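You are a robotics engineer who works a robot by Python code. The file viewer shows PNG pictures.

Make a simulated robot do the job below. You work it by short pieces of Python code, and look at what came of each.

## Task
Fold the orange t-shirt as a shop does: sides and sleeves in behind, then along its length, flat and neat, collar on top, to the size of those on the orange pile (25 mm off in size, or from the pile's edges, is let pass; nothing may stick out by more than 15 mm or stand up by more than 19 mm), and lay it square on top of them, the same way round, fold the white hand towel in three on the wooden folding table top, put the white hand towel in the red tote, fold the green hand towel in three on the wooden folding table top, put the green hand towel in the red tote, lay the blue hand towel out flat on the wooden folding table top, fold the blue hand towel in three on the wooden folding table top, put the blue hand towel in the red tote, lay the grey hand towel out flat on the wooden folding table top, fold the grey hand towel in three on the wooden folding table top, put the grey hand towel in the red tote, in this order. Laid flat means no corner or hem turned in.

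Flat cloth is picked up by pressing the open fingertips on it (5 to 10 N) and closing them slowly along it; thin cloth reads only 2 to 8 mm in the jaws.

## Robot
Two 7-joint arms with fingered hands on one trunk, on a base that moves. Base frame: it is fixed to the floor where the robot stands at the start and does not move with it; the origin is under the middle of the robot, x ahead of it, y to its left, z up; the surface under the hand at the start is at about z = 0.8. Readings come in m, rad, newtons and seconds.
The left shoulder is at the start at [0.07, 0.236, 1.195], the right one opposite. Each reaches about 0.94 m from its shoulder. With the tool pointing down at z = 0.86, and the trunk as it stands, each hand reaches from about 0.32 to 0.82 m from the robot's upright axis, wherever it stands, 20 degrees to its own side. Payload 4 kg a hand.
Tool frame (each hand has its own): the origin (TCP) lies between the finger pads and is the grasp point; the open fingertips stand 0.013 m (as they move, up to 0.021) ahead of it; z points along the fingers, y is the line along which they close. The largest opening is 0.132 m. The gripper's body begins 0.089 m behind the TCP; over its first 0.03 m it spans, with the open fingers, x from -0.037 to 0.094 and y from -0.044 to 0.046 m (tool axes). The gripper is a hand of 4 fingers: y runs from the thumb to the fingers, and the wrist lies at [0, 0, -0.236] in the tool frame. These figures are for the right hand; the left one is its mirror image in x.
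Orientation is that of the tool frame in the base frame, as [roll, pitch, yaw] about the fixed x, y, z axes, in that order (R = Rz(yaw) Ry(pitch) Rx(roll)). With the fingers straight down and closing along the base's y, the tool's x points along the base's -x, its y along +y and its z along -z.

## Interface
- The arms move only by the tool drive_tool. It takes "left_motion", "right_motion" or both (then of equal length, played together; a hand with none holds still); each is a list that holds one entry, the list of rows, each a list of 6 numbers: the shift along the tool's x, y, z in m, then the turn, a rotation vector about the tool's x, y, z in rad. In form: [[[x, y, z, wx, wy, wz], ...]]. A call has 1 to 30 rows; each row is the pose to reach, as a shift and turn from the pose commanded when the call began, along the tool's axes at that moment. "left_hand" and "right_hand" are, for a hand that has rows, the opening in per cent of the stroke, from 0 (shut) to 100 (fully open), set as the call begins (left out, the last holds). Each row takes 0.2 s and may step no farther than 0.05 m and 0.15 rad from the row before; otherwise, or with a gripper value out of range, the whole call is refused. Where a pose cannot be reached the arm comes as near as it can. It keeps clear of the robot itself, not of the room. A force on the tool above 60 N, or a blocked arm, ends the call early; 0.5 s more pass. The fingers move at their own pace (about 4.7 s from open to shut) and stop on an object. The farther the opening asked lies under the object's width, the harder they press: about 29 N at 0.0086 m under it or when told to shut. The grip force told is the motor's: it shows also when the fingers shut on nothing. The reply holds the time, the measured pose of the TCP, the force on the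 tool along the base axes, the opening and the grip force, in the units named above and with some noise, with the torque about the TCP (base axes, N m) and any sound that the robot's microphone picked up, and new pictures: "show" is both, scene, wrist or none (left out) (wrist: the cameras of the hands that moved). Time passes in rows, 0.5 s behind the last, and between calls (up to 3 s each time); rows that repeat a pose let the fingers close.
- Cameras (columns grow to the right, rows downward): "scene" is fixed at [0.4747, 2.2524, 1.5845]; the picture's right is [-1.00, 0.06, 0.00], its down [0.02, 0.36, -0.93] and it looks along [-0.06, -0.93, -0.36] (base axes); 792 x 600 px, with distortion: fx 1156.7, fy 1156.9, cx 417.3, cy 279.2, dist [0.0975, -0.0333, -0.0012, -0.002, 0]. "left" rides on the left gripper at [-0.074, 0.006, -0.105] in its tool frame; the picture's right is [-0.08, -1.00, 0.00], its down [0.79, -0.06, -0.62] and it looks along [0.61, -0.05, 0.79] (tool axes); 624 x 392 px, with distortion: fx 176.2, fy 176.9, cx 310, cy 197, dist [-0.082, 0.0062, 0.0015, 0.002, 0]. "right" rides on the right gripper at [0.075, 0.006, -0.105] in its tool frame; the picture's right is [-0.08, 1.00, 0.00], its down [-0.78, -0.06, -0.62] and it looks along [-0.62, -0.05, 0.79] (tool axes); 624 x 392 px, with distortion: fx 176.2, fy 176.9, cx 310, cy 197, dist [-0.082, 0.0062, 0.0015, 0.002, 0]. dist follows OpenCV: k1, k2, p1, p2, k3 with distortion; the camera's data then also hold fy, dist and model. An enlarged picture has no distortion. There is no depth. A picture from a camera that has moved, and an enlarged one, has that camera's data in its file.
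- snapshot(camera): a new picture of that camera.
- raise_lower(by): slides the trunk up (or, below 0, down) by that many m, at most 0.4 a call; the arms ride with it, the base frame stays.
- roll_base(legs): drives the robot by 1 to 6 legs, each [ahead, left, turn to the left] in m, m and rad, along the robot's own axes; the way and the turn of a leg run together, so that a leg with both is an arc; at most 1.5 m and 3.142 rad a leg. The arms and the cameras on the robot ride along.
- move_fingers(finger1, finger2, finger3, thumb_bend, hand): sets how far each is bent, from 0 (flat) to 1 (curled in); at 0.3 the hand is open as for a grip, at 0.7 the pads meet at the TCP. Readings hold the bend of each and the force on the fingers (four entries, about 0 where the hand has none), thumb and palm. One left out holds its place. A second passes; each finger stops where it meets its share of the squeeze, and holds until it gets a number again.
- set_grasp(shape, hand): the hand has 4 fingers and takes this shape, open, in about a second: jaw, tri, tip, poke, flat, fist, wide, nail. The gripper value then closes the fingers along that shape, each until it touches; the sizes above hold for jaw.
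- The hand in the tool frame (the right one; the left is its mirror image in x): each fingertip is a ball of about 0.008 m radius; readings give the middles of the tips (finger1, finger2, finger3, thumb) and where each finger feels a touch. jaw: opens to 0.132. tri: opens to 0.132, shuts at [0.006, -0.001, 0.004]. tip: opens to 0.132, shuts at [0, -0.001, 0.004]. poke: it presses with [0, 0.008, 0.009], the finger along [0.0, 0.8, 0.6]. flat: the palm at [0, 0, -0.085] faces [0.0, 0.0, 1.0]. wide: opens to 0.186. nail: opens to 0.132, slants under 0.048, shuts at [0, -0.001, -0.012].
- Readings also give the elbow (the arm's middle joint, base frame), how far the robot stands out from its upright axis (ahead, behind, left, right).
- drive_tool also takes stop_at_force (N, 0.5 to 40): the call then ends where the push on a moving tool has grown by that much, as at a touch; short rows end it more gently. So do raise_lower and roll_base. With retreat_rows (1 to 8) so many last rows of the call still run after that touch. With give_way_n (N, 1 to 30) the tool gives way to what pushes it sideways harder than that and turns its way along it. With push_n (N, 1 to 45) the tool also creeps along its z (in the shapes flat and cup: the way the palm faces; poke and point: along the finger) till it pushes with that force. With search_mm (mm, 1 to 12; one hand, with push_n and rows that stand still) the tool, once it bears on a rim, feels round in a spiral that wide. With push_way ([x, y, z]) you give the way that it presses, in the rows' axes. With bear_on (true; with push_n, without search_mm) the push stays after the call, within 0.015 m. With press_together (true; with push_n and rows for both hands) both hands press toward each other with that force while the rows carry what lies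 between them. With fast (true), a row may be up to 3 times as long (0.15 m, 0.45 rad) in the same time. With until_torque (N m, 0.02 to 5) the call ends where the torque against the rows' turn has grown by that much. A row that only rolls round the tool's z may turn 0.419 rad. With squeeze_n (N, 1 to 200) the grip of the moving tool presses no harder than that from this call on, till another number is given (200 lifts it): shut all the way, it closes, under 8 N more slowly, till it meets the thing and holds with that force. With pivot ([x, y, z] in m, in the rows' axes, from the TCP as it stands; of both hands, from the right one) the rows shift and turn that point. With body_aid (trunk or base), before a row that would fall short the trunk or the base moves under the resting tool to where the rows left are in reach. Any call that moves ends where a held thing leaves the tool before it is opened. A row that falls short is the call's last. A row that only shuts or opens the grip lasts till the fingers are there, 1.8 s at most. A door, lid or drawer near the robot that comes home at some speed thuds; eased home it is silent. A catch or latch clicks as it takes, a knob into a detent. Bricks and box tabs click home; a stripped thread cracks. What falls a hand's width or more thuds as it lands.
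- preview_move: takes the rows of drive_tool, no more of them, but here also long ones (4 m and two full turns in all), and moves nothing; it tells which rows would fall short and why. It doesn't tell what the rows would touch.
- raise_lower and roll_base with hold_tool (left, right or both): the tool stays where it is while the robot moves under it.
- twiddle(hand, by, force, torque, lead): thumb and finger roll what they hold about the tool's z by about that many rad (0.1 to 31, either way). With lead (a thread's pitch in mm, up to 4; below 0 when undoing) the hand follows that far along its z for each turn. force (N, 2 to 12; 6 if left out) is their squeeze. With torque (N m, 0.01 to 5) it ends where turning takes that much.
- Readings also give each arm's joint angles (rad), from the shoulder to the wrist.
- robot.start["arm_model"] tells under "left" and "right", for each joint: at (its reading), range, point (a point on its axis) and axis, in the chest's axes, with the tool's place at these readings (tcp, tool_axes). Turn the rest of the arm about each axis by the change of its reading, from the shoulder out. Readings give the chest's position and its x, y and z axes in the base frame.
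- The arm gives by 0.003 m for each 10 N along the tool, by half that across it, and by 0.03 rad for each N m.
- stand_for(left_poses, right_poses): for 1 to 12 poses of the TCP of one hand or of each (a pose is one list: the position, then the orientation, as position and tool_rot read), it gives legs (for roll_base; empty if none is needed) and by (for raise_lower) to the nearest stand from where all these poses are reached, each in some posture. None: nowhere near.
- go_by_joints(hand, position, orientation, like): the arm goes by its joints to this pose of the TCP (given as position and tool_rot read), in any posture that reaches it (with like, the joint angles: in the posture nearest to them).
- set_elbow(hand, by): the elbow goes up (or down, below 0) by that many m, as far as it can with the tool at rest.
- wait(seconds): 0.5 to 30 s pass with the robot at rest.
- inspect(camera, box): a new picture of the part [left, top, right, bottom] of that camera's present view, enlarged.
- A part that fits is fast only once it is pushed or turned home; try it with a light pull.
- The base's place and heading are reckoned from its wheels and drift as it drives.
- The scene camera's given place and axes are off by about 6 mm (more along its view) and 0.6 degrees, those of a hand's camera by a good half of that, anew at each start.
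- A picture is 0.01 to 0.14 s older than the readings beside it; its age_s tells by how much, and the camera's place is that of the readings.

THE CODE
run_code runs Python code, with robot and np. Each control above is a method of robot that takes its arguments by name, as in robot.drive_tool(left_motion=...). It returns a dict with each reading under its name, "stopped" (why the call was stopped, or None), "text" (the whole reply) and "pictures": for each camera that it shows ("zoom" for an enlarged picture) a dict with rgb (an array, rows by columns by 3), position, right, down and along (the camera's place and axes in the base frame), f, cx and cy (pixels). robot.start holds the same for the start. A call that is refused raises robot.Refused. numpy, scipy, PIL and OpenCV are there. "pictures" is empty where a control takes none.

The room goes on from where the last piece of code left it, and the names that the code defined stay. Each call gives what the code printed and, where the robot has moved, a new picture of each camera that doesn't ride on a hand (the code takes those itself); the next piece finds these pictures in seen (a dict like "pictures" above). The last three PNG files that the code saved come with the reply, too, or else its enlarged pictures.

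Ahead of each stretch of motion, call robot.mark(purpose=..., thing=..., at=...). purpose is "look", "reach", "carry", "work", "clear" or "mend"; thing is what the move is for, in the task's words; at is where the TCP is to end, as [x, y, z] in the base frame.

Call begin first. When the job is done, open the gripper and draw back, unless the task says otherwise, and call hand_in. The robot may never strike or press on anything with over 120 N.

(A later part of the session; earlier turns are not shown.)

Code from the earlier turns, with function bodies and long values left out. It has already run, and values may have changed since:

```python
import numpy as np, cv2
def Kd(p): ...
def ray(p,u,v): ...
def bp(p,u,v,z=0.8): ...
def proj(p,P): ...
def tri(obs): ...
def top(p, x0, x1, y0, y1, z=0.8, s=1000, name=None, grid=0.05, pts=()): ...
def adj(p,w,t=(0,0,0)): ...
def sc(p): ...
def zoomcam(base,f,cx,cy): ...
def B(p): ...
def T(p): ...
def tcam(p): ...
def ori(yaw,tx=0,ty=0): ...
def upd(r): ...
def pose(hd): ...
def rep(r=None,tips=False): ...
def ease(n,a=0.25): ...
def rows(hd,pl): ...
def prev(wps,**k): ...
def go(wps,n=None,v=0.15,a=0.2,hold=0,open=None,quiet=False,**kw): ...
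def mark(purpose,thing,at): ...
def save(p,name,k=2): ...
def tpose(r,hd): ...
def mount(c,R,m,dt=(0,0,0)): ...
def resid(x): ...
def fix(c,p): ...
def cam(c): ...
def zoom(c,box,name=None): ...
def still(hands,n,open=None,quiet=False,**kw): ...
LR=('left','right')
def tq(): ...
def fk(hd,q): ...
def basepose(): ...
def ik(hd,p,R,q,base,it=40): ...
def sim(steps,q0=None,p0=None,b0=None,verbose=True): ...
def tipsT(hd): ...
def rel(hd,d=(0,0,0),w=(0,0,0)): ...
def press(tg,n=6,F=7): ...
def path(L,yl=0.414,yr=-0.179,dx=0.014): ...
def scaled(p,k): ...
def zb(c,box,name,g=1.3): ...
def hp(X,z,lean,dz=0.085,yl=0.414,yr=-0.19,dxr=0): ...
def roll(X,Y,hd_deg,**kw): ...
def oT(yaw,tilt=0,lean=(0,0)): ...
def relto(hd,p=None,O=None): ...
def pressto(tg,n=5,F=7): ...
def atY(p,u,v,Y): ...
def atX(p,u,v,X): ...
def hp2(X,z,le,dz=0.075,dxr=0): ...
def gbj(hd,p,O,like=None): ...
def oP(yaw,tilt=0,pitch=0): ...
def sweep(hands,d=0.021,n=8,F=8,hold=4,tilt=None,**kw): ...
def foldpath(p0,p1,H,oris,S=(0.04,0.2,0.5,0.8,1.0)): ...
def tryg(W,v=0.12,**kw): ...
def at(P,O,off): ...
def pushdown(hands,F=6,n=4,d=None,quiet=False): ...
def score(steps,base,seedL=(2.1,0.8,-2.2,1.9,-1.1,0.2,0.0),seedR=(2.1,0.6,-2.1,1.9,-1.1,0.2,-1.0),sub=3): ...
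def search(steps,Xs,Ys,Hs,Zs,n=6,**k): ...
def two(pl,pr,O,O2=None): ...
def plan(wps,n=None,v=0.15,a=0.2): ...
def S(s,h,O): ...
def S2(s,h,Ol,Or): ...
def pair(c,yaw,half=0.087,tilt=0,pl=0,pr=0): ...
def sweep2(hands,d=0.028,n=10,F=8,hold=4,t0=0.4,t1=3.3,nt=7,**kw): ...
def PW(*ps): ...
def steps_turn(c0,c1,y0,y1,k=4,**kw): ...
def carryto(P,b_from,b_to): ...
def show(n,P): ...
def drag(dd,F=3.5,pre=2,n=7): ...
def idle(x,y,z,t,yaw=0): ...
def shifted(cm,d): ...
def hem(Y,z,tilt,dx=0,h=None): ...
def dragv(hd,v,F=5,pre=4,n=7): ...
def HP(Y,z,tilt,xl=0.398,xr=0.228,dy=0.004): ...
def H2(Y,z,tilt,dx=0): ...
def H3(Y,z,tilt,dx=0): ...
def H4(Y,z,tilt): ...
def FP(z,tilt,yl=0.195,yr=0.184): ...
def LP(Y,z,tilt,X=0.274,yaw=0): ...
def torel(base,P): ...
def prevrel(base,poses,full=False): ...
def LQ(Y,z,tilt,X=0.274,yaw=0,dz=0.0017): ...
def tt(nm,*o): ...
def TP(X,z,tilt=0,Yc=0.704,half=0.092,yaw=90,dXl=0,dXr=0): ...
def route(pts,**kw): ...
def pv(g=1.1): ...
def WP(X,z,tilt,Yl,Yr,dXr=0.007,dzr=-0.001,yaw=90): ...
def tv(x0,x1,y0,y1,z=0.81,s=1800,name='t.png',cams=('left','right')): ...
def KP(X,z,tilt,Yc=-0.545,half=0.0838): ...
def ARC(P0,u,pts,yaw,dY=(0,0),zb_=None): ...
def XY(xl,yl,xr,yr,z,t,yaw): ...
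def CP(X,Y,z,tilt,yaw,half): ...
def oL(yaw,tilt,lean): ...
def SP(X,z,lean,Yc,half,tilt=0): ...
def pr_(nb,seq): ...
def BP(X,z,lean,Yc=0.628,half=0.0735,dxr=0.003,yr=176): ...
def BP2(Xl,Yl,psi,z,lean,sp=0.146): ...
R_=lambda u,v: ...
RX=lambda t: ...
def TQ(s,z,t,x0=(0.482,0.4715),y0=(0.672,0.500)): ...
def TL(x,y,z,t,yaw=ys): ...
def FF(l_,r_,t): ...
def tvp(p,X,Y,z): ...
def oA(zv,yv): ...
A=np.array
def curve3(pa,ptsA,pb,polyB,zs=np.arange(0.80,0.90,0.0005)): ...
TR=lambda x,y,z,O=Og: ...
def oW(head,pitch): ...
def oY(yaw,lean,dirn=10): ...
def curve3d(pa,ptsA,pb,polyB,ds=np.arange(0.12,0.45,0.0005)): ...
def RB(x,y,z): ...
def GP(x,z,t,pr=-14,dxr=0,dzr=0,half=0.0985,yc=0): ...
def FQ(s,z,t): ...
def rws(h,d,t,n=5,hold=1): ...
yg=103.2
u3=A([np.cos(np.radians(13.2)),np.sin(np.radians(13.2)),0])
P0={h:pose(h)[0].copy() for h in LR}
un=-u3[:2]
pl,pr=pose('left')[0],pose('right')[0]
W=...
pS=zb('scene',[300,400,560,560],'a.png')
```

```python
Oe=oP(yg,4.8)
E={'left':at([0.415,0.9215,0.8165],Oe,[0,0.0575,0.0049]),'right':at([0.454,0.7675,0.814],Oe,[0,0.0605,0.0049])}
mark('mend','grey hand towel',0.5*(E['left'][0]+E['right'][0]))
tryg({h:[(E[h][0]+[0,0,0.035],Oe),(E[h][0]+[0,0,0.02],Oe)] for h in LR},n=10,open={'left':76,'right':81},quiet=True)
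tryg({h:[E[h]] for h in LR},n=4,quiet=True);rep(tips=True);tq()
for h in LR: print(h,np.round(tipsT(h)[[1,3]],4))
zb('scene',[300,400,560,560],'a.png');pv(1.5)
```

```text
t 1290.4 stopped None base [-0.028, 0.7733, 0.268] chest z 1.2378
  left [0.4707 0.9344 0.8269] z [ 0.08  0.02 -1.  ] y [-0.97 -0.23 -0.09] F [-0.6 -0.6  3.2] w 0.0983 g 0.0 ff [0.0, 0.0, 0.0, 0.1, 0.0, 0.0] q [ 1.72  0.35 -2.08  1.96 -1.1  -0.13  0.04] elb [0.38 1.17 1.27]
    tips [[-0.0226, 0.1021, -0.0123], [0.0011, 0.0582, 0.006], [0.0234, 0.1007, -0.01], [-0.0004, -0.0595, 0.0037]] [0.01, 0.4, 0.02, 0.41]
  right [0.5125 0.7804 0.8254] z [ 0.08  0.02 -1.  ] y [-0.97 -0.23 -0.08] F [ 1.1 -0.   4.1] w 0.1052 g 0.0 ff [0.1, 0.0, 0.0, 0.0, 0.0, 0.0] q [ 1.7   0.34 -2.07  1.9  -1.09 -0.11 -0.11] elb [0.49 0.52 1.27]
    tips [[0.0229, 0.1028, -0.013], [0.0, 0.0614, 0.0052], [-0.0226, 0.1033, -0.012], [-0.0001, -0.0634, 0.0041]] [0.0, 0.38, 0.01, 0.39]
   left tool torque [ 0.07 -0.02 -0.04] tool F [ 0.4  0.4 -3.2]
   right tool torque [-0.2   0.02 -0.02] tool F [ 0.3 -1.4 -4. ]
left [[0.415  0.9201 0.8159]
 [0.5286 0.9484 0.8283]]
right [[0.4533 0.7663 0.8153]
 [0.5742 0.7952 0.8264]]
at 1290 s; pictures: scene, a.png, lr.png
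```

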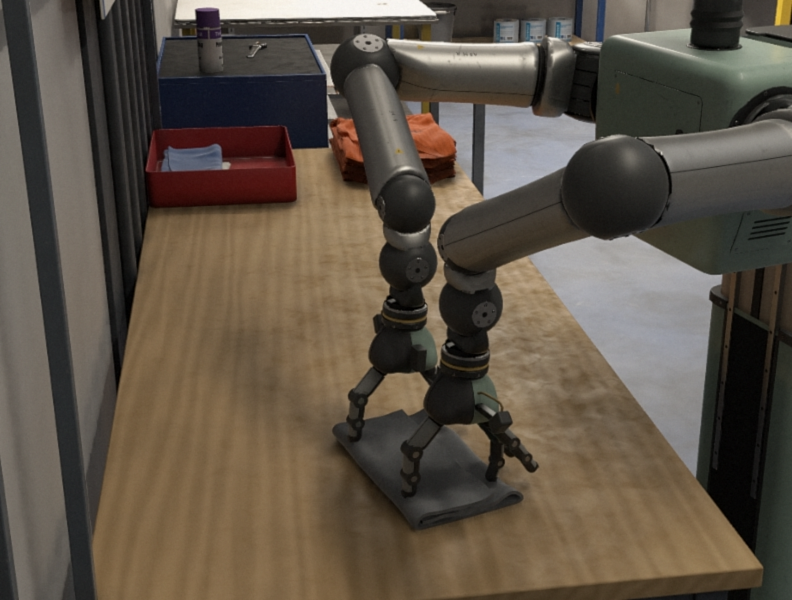

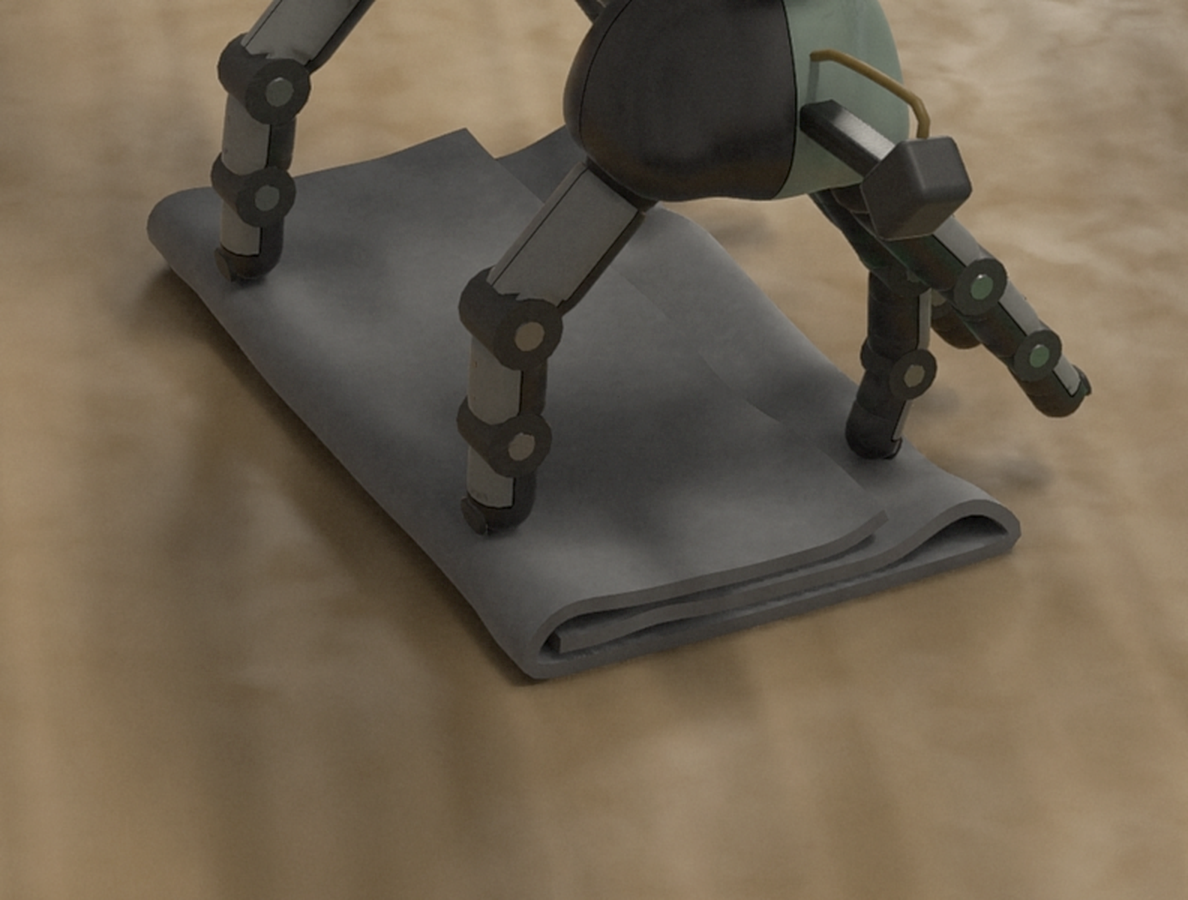

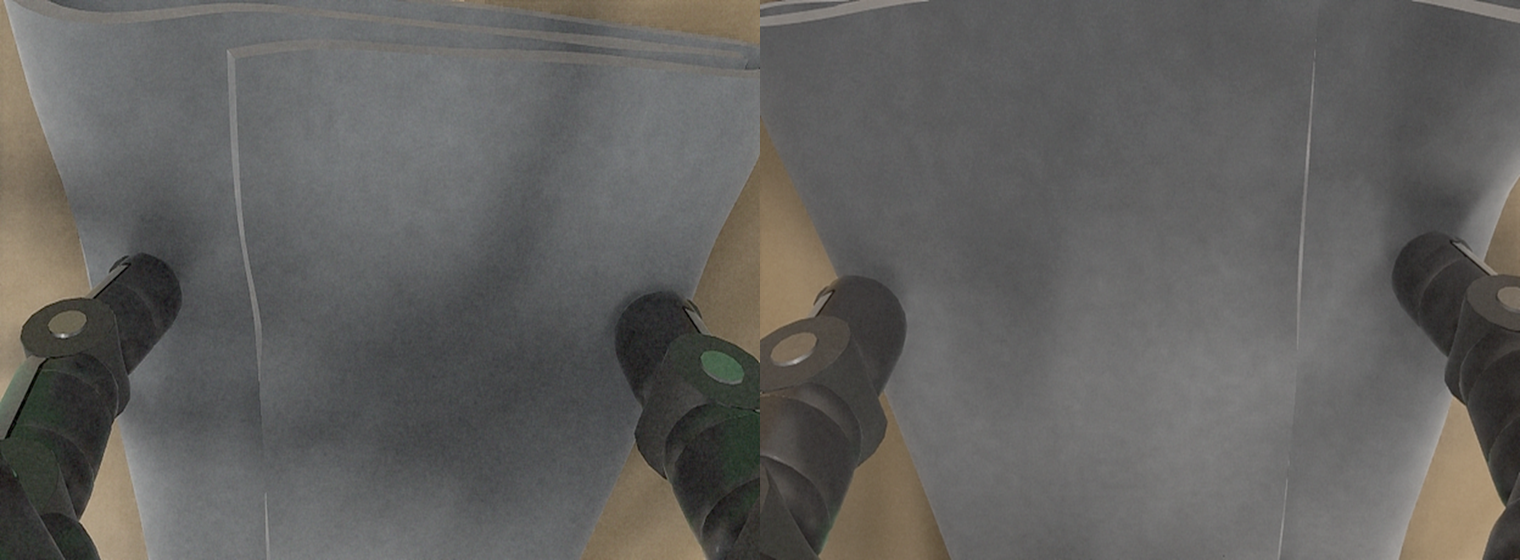

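```python
r=upd(robot.move_fingers(hand='right',thumb_bend=0.50));rep(tips=True);tq();print(np.round(tipsT('right')[[1,3]],4))
zb('scene',[300,400,560,560],'a.png');pv(1.5);tv(0.36,0.66,0.68,1.04,z=0.82,s=2200)
```

```text
t 1291.7 stopped None base [-0.028, 0.7733, 0.268] chest z 1.2377
  left [0.4706 0.9344 0.8264] z [ 0.08  0.02 -1.  ] y [-0.97 -0.23 -0.09] F [-0.2 -1.   3.2] w 0.0992 g 0.0 ff [0.0, 0.1, 0.0, 0.0, 0.0, 0.0] q [ 1.72  0.35 -2.08  1.96 -1.1  -0.13  0.04] elb [0.38 1.17 1.27]
    tips [[-0.0226, 0.1021, -0.0123], [0.0011, 0.0582, 0.006], [0.0234, 0.1007, -0.01], [-0.0004, -0.0595, 0.0037]] [0.01, 0.4, 0.02, 0.4]
  right [0.5125 0.7804 0.8253] z [ 0.08  0.02 -1.  ] y [-0.97 -0.23 -0.08] F [ 1.1 -0.   4.1] w 0.1335 g 0.2 ff [0.0, 0.0, 0.0, 0.0, 0.0, 0.0] q [ 1.7   0.34 -2.07  1.9  -1.09 -0.1  -0.11] elb [0.49 0.52 1.27]
    tips [[0.0229, 0.1028, -0.013], [0.0, 0.0614, 0.0052], [-0.0226, 0.1033, -0.012], [0.0004, -0.0426, 0.0034]] [0.0, 0.38, 0.01, 0.47]
   left tool torque [ 0.05 -0.11 -0.03] tool F [ 0.9  0.1 -3.2]
   right tool torque [-0.19  0.01 -0.02] tool F [ 0.3 -1.4 -4. ]
[[0.4533 0.7663 0.8153]
 [0.5541 0.7899 0.8253]]
at 1292 s; pictures: scene, a.png, lr.png, t.png
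```

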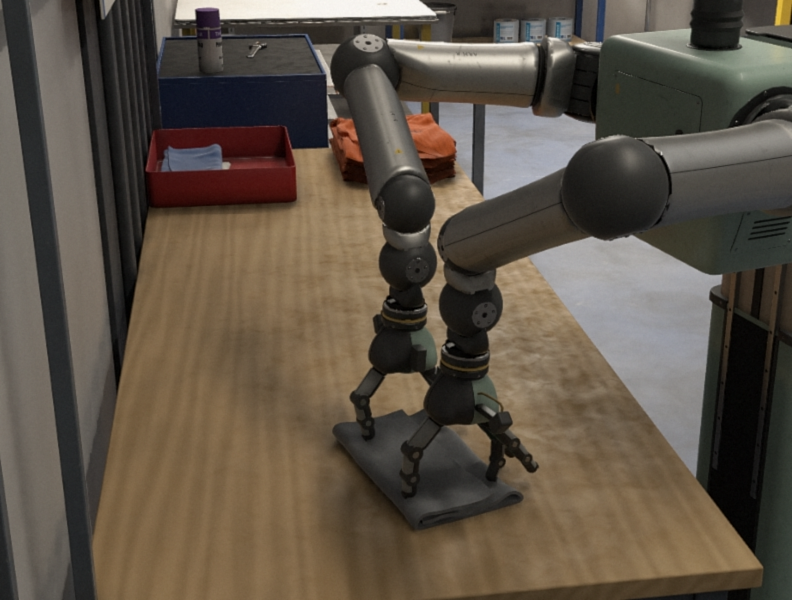

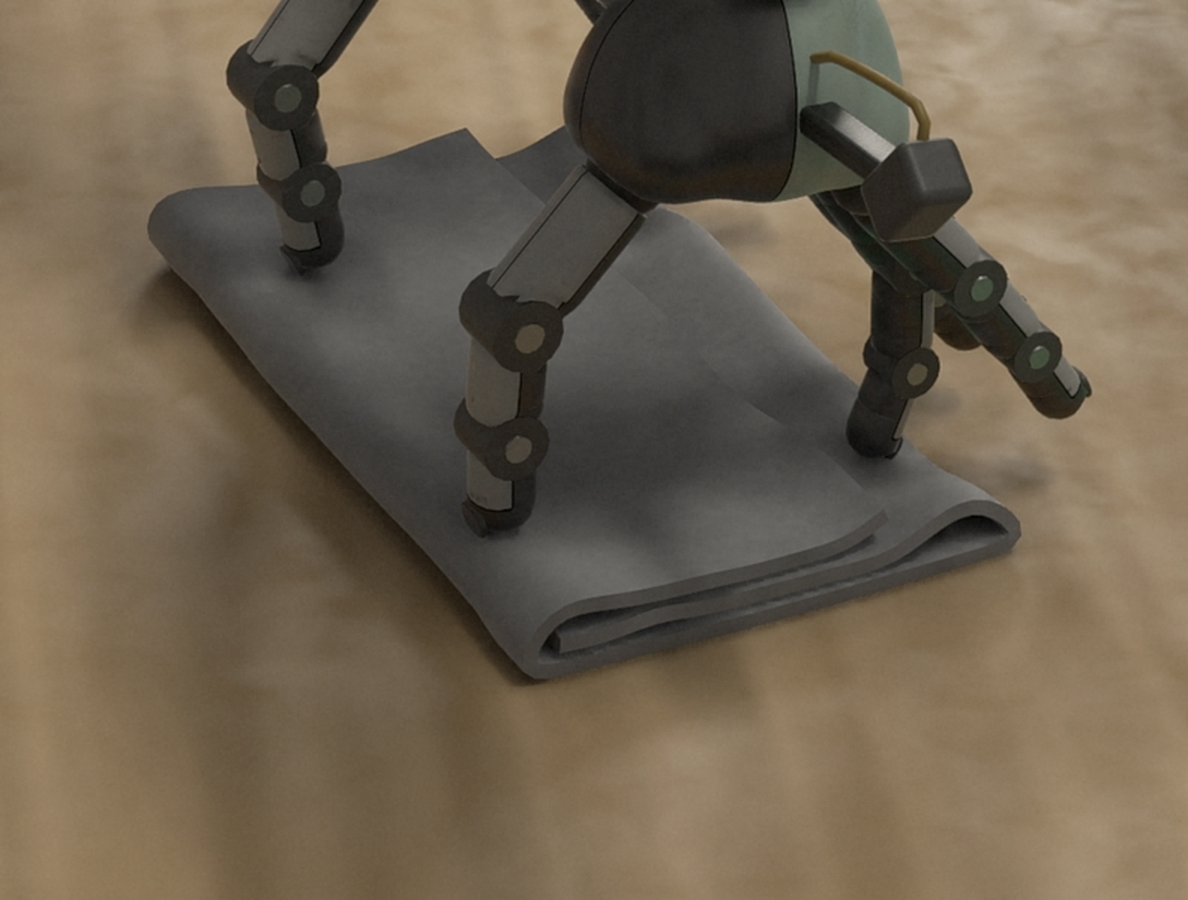

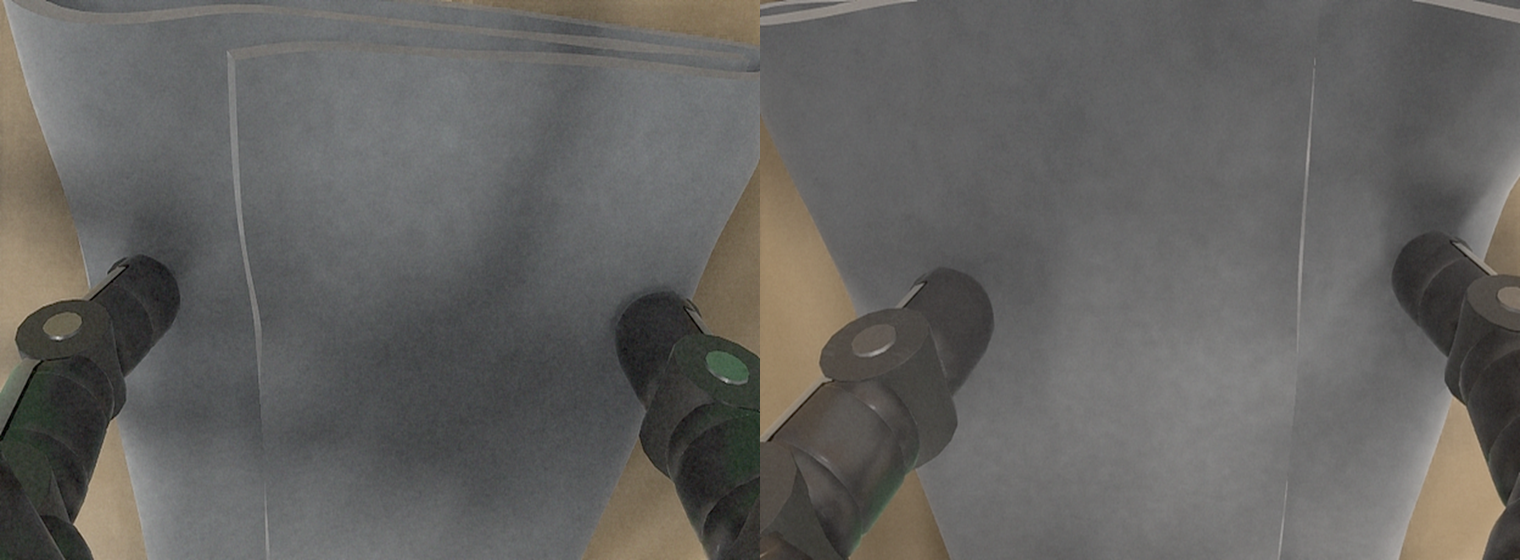

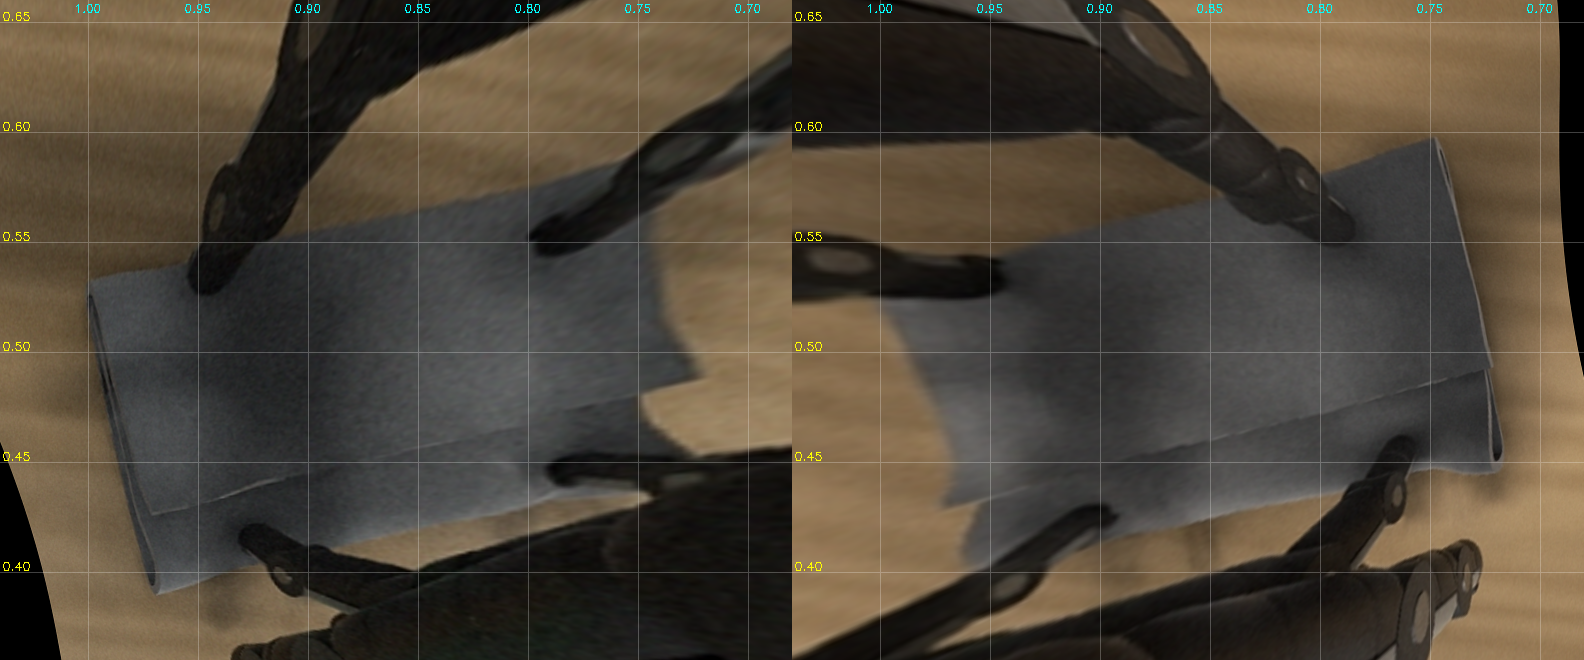

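```python
r=upd(robot.move_fingers(hand='right',thumb_bend=0.335));print(np.round(tipsT('right')[[1,3]],4))
Oe2=oP(yg,2.5)
tryg({'right':[at([0.4538,0.767,0.8138],Oe2,[0,0.0612,0.0051])]},n=2,quiet=True);tq();print(np.round(tipsT('right')[[1,3]],4))
r=upd(robot.move_fingers(hand='right',thumb_bend=0.48));rep(tips=True);tq();print(np.round(tipsT('right')[[1,3]],4))
zb('scene',[300,400,560,560],'a.png');pv(1.5);tv(0.36,0.66,0.68,1.04,z=0.82,s=2200)
```

```text
[[0.4533 0.7663 0.8154]
 [0.5781 0.7969 0.8269]]
   left tool torque [ 0.04 -0.02 -0.04] tool F [ 0.6  0.2 -3.1]
   right tool torque [-0.04  0.08  0.04] tool F [-1.3 -0.6 -6. ]
[[0.4534 0.7679 0.8148]
 [0.5811 0.7978 0.8217]]
t 1294.9 stopped None base [-0.028, 0.7733, 0.268] chest z 1.2377
  left [0.4706 0.9345 0.8267] z [ 0.08  0.02 -1.  ] y [-0.97 -0.23 -0.08] F [-0.7 -0.5  3.4] w 0.1005 g 0.1 ff [0.0, 0.0, 0.0, 0.0, 0.0, 0.1] q [ 1.72  0.35 -2.08  1.96 -1.1  -0.13  0.04] elb [0.38 1.17 1.27]
    tips [[-0.0226, 0.1021, -0.0123], [0.0011, 0.0582, 0.006], [0.0234, 0.1007, -0.01], [-0.0004, -0.0595, 0.0037]] [0.01, 0.4, 0.02, 0.4]
  right [0.5128 0.7812 0.8208] z [ 0.04  0.01 -1.  ] y [-0.97 -0.23 -0.05] F [0.3 1.3 2.3] w 0.1384 g 0.1 ff [0.0, 0.0, 0.1, 0.0, 0.0, 0.1] q [ 1.69  0.34 -2.07  1.87 -1.09 -0.06 -0.13] elb [0.5  0.53 1.26]
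    tips [[0.0229, 0.1028, -0.013], [-0.0003, 0.0616, 0.005], [-0.0226, 0.1033, -0.012], [-0.0006, -0.0474, 0.0045]] [0.0, 0.37, 0.01, 0.42]
   left tool torque [ 0.07 -0.01 -0.03] tool F [ 0.4  0.5 -3.5]
   right tool torque [-0.06  0.09  0.04] tool F [-1.2 -0.7 -2.3]
[[0.453  0.7676 0.813 ]
 [0.559  0.7925 0.8185]]
at 1295 s; pictures: scene, a.png, lr.png, t.png
```

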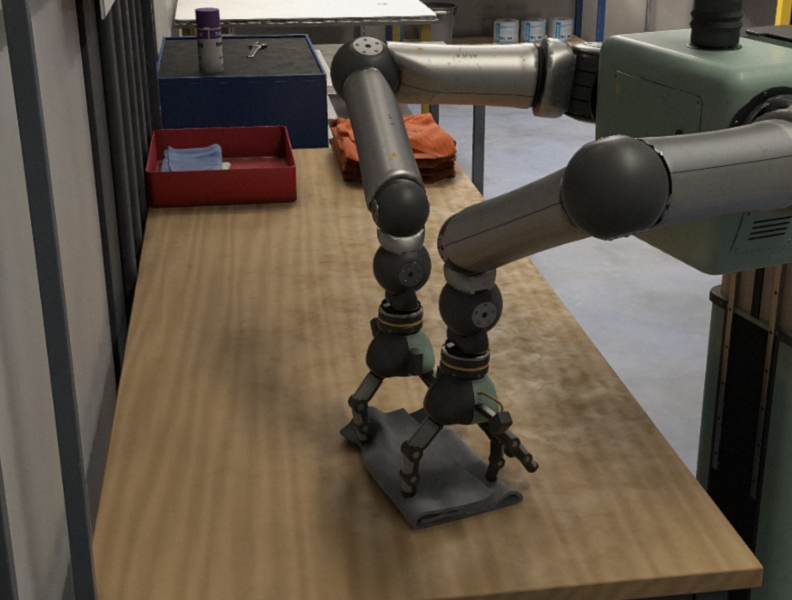

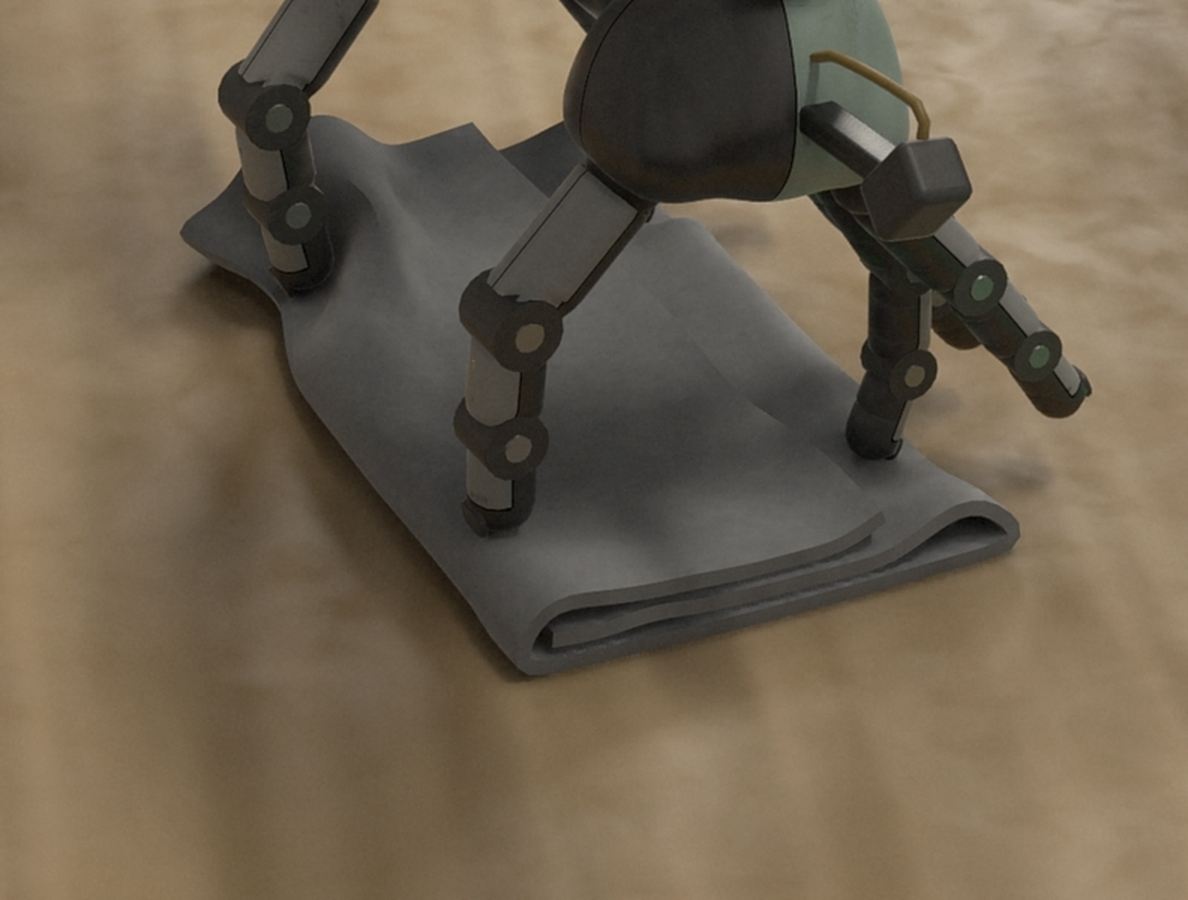

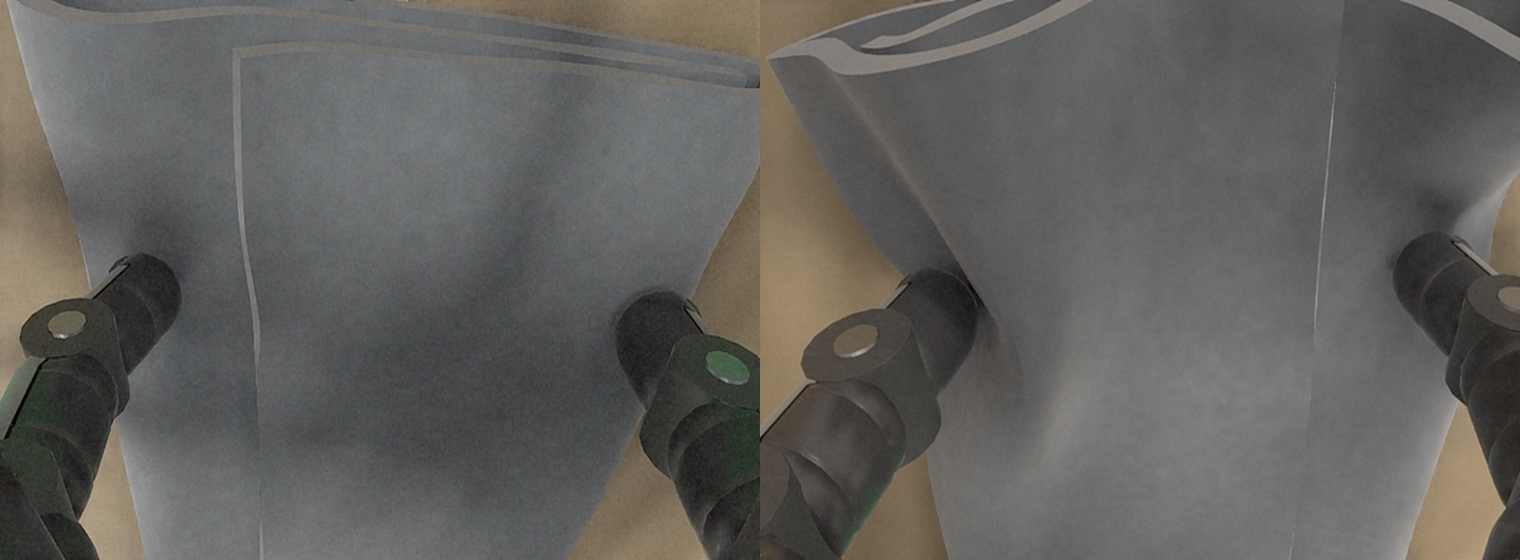

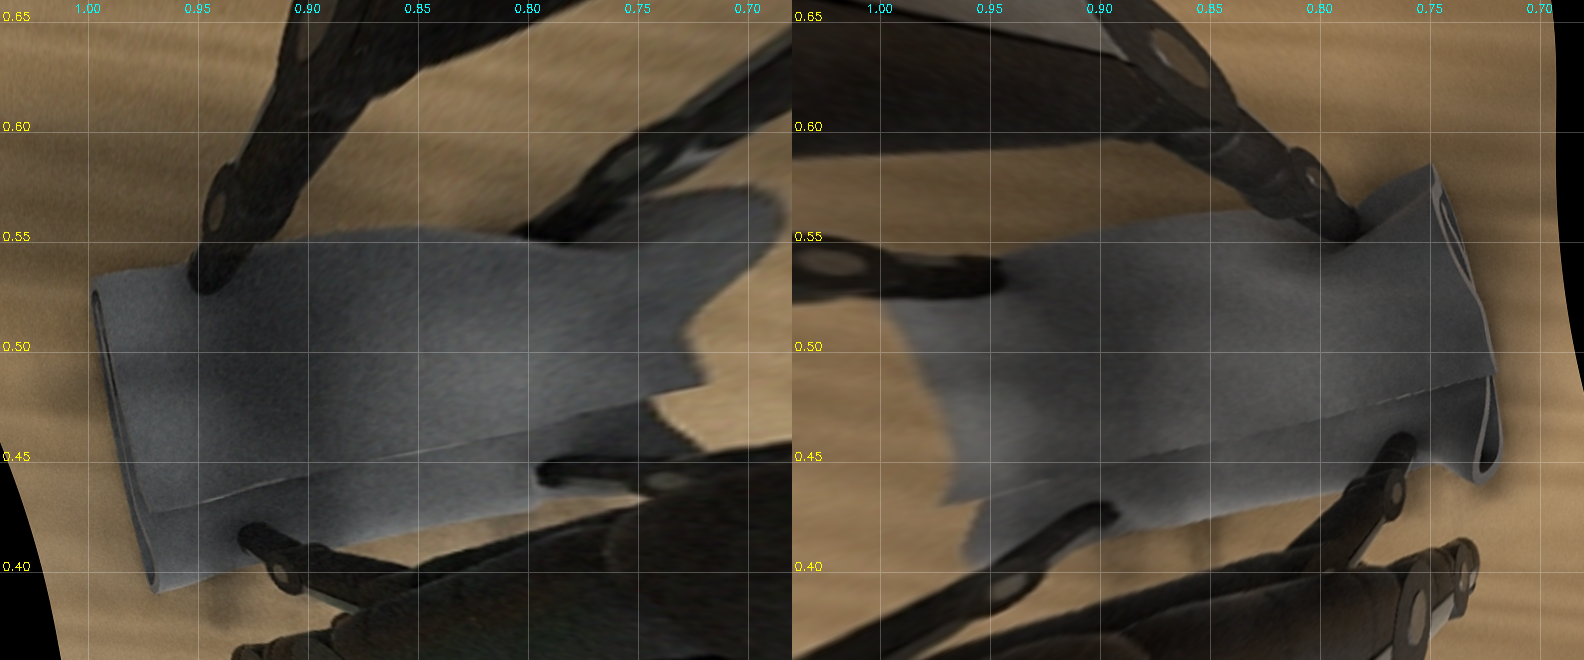

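```python
r=upd(robot.move_fingers(hand='right',thumb_bend=0.335));print(np.round(tipsT('right')[[1,3]],4))
go({h:[(pose(h)[0]+[0,0,0.026],oP(yg,3))] for h in LR},v=0.10,quiet=True)
Oj=oP(yg,4)
fj=A([0,0.0192,0.0052])
J={'left':at([0.389,0.9155,0.8145],Oj,fj),'right':at([0.426,0.7615,0.812],Oj,fj)}
mark('mend','grey hand towel',0.5*(J['left'][0]+J['right'][0]))
tryg({h:[(0.5*(pose(h)[0]+J[h][0])*[1,1,0]+[0,0,0.86],Oj),(J[h][0]+[0,0,0.030],Oj)] for h in LR},n=12,open=18,quiet=True);rep(tips=True)
for h in LR: print(h,np.round(tipsT(h),4))
zb('scene',[300,400,560,560],'a.png');tv(0.34,0.66,0.68,1.04,z=0.814,s=2200)
```

```text
[[0.4529 0.7676 0.813 ]
 [0.5799 0.7969 0.8204]]
t 1300.0 stopped None base [-0.028, 0.7733, 0.268] chest z 1.2379
  left [0.4076 0.92   0.851 ] z [ 0.06  0.01 -1.  ] y [-0.97 -0.23 -0.06] F [-0.6 -0.3  2. ] w 0.0242 g 0.0 ff [0.0, 0.1, 0.0, 0.1, 0.0, 0.0] q [ 1.74  0.36 -2.02  2.17 -1.17 -0.15  0.25] elb [0.38 1.17 1.28]
    tips [[-0.0232, 0.101, -0.0109], [0.0003, 0.0195, 0.0056], [0.0223, 0.1033, -0.0118], [-0.0001, -0.0219, 0.0027]] [0.02, 0.63, 0.01, 0.62]
  right [0.4439 0.7657 0.8488] z [ 0.07  0.02 -1.  ] y [-0.97 -0.23 -0.07] F [-0.   0.7  0.6] w 0.0222 g 0.1 ff [0.0, 0.0, 0.0, 0.0, 0.0, 0.0] q [ 1.74  0.37 -2.03  2.15 -1.16 -0.16  0.11] elb [0.49 0.52 1.28]
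    tips [[0.0231, 0.0994, -0.0084], [0.0002, 0.019, 0.0051], [-0.0239, 0.1013, -0.0111], [0.0, -0.0217, 0.0047]] [0.03, 0.63, 0.02, 0.63]
left [[0.3035 0.9193 0.8554]
 [0.3891 0.9153 0.8442]
 [0.3116 0.8745 0.8561]
 [0.429  0.9251 0.8497]]
right [[0.3521 0.7204 0.85  ]
 [0.4259 0.7613 0.8424]
 [0.3393 0.7656 0.8527]
 [0.4653 0.7707 0.8457]]
at 1300 s; pictures: scene, a.png, t.png
```

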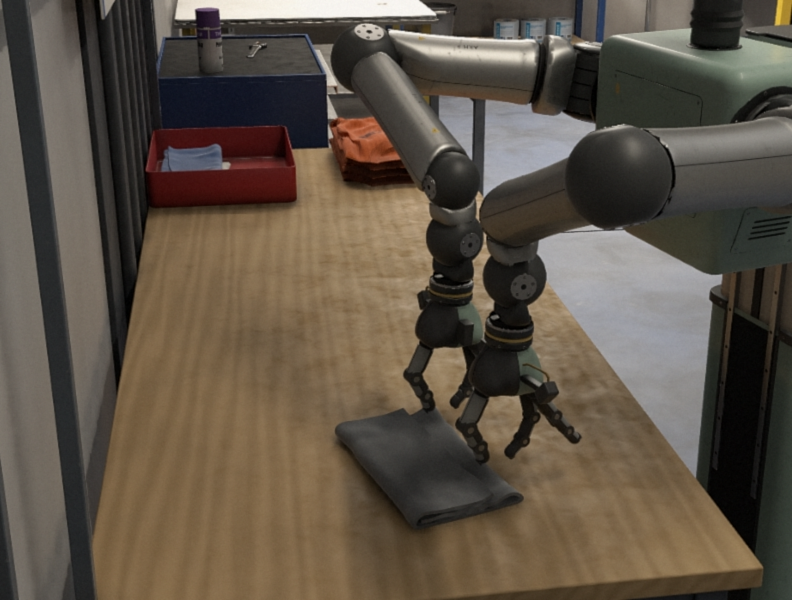

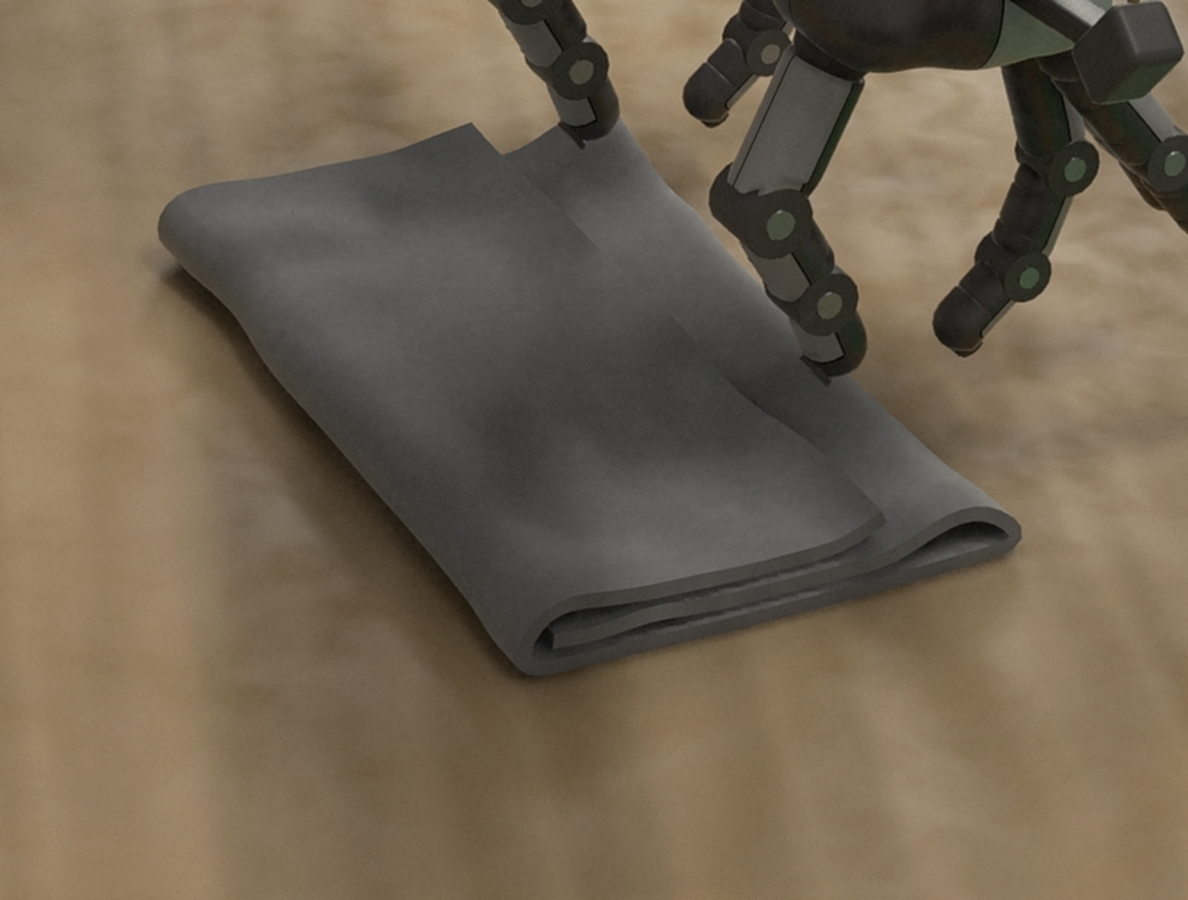

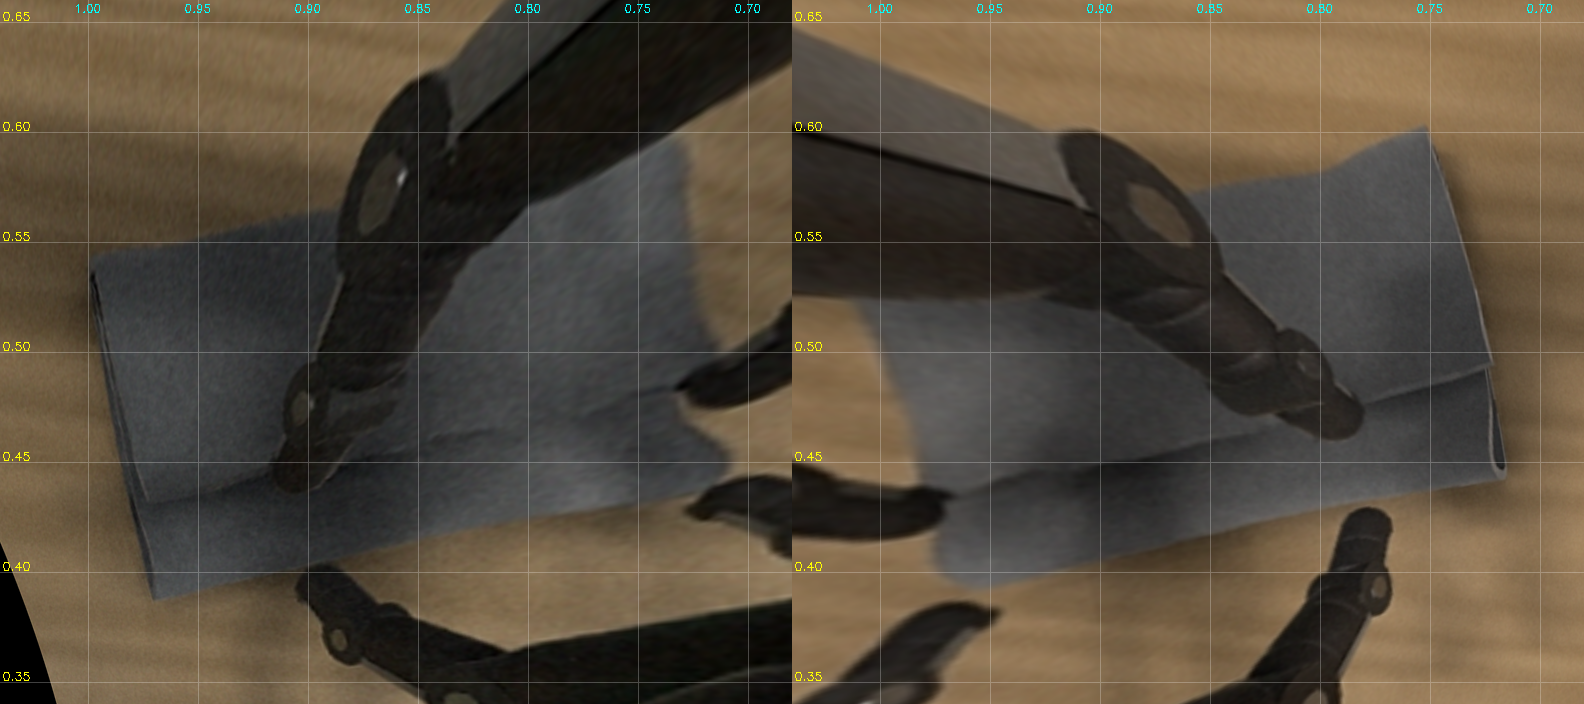

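```python
Oj=oP(yg,1.0)
tj=A([0,-0.0218,0.0035])
J={'left':at([0.427,0.9245,0.8185],Oj,tj),'right':at([0.4645,0.7705,0.816],Oj,tj)}
tryg({h:[J[h]] for h in LR},n=4,quiet=True)
pressto({h:(None,Oj) for h in LR},3,{0:4.5}[0])
for h in LR: print(h,np.round(tipsT(h)[[1,3]],4))
sweep2(LR,d=0.010,n=4,F=4.5,hold=4,t0=0,t1=0,squeeze_n=14)
zb('scene',[330,400,590,560],'a.png');pv(1.5)
```

```text
t 1302.3 stopped None base [-0.028, 0.7733, 0.268] chest z 1.2392
  left [0.4058 0.9196 0.8211] z [ 0.01  0.   -1.  ] y [-0.97 -0.23 -0.01] F [-1.1  0.   3.3] w 0.024 g 0.1 ff [0.0, 0.0, 0.1, 0.0, 0.0, 0.1] q [ 1.68  0.36 -2.07  2.1  -1.12 -0.15  0.18] elb [0.38 1.17 1.26]
  right [0.4431 0.765  0.8181] z [ 0.02  0.01 -1.  ] y [-0.97 -0.23 -0.02] F [0.3 0.9 2.5] w 0.0242 g 0.1 ff [0.0, 0.0, 0.0, 0.1, 0.0, 0.0] q [ 1.69  0.35 -2.08  2.07 -1.1  -0.15  0.04] elb [0.5  0.52 1.26]
   left tool torque [ 0.22 -0.01 -0.02] tool F [-0.2  1.  -3.3]
   right tool torque [ 0.1   0.08 -0.  ] tool F [-0.8 -0.5 -2.5]
left [[0.387  0.9149 0.8152]
 [0.4271 0.9244 0.8182]]
right [[0.4247 0.7605 0.8126]
 [0.4651 0.7704 0.8158]]
t 1304.4 stopped None base [-0.0279, 0.7733, 0.268] chest z 1.2392
  left [0.4156 0.9209 0.8217] z [ 0.01  0.   -1.  ] y [-0.97 -0.23 -0.01] F [-0.4 -1.4  4.4] w 0.0 g 14.2 ff [0.0, 0.0, 0.0, 0.0, 0.0, 0.0] q [ 1.68  0.36 -2.06  2.07 -1.12 -0.13  0.14] elb [0.38 1.17 1.26]
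    tips [[-0.023, 0.0899, -0.0011], [0.0002, 0.0085, 0.0063], [0.0228, 0.0917, -0.0036], [0.0003, -0.011, 0.0038]] [0.13, 0.7, 0.14, 0.7]
  right [0.4538 0.7678 0.8183] z [ 0.02  0.01 -1.  ] y [-0.97 -0.23 -0.02] F [-0.   0.6  4. ] w 0.0 g 14.6 ff [0.0, 0.0, 0.1, 0.1, 0.0, 0.1] q [ 1.69  0.35 -2.08  2.04 -1.1  -0.13  0.01] elb [0.5  0.52 1.26]
    tips [[0.0235, 0.0864, -0.0005], [-0.0004, 0.0078, 0.0059], [-0.0234, 0.0903, -0.003], [-0.0005, -0.0124, 0.0042]] [0.15, 0.7, 0.12, 0.69]
at 1304 s; pictures: scene, a.png, lr.png
```

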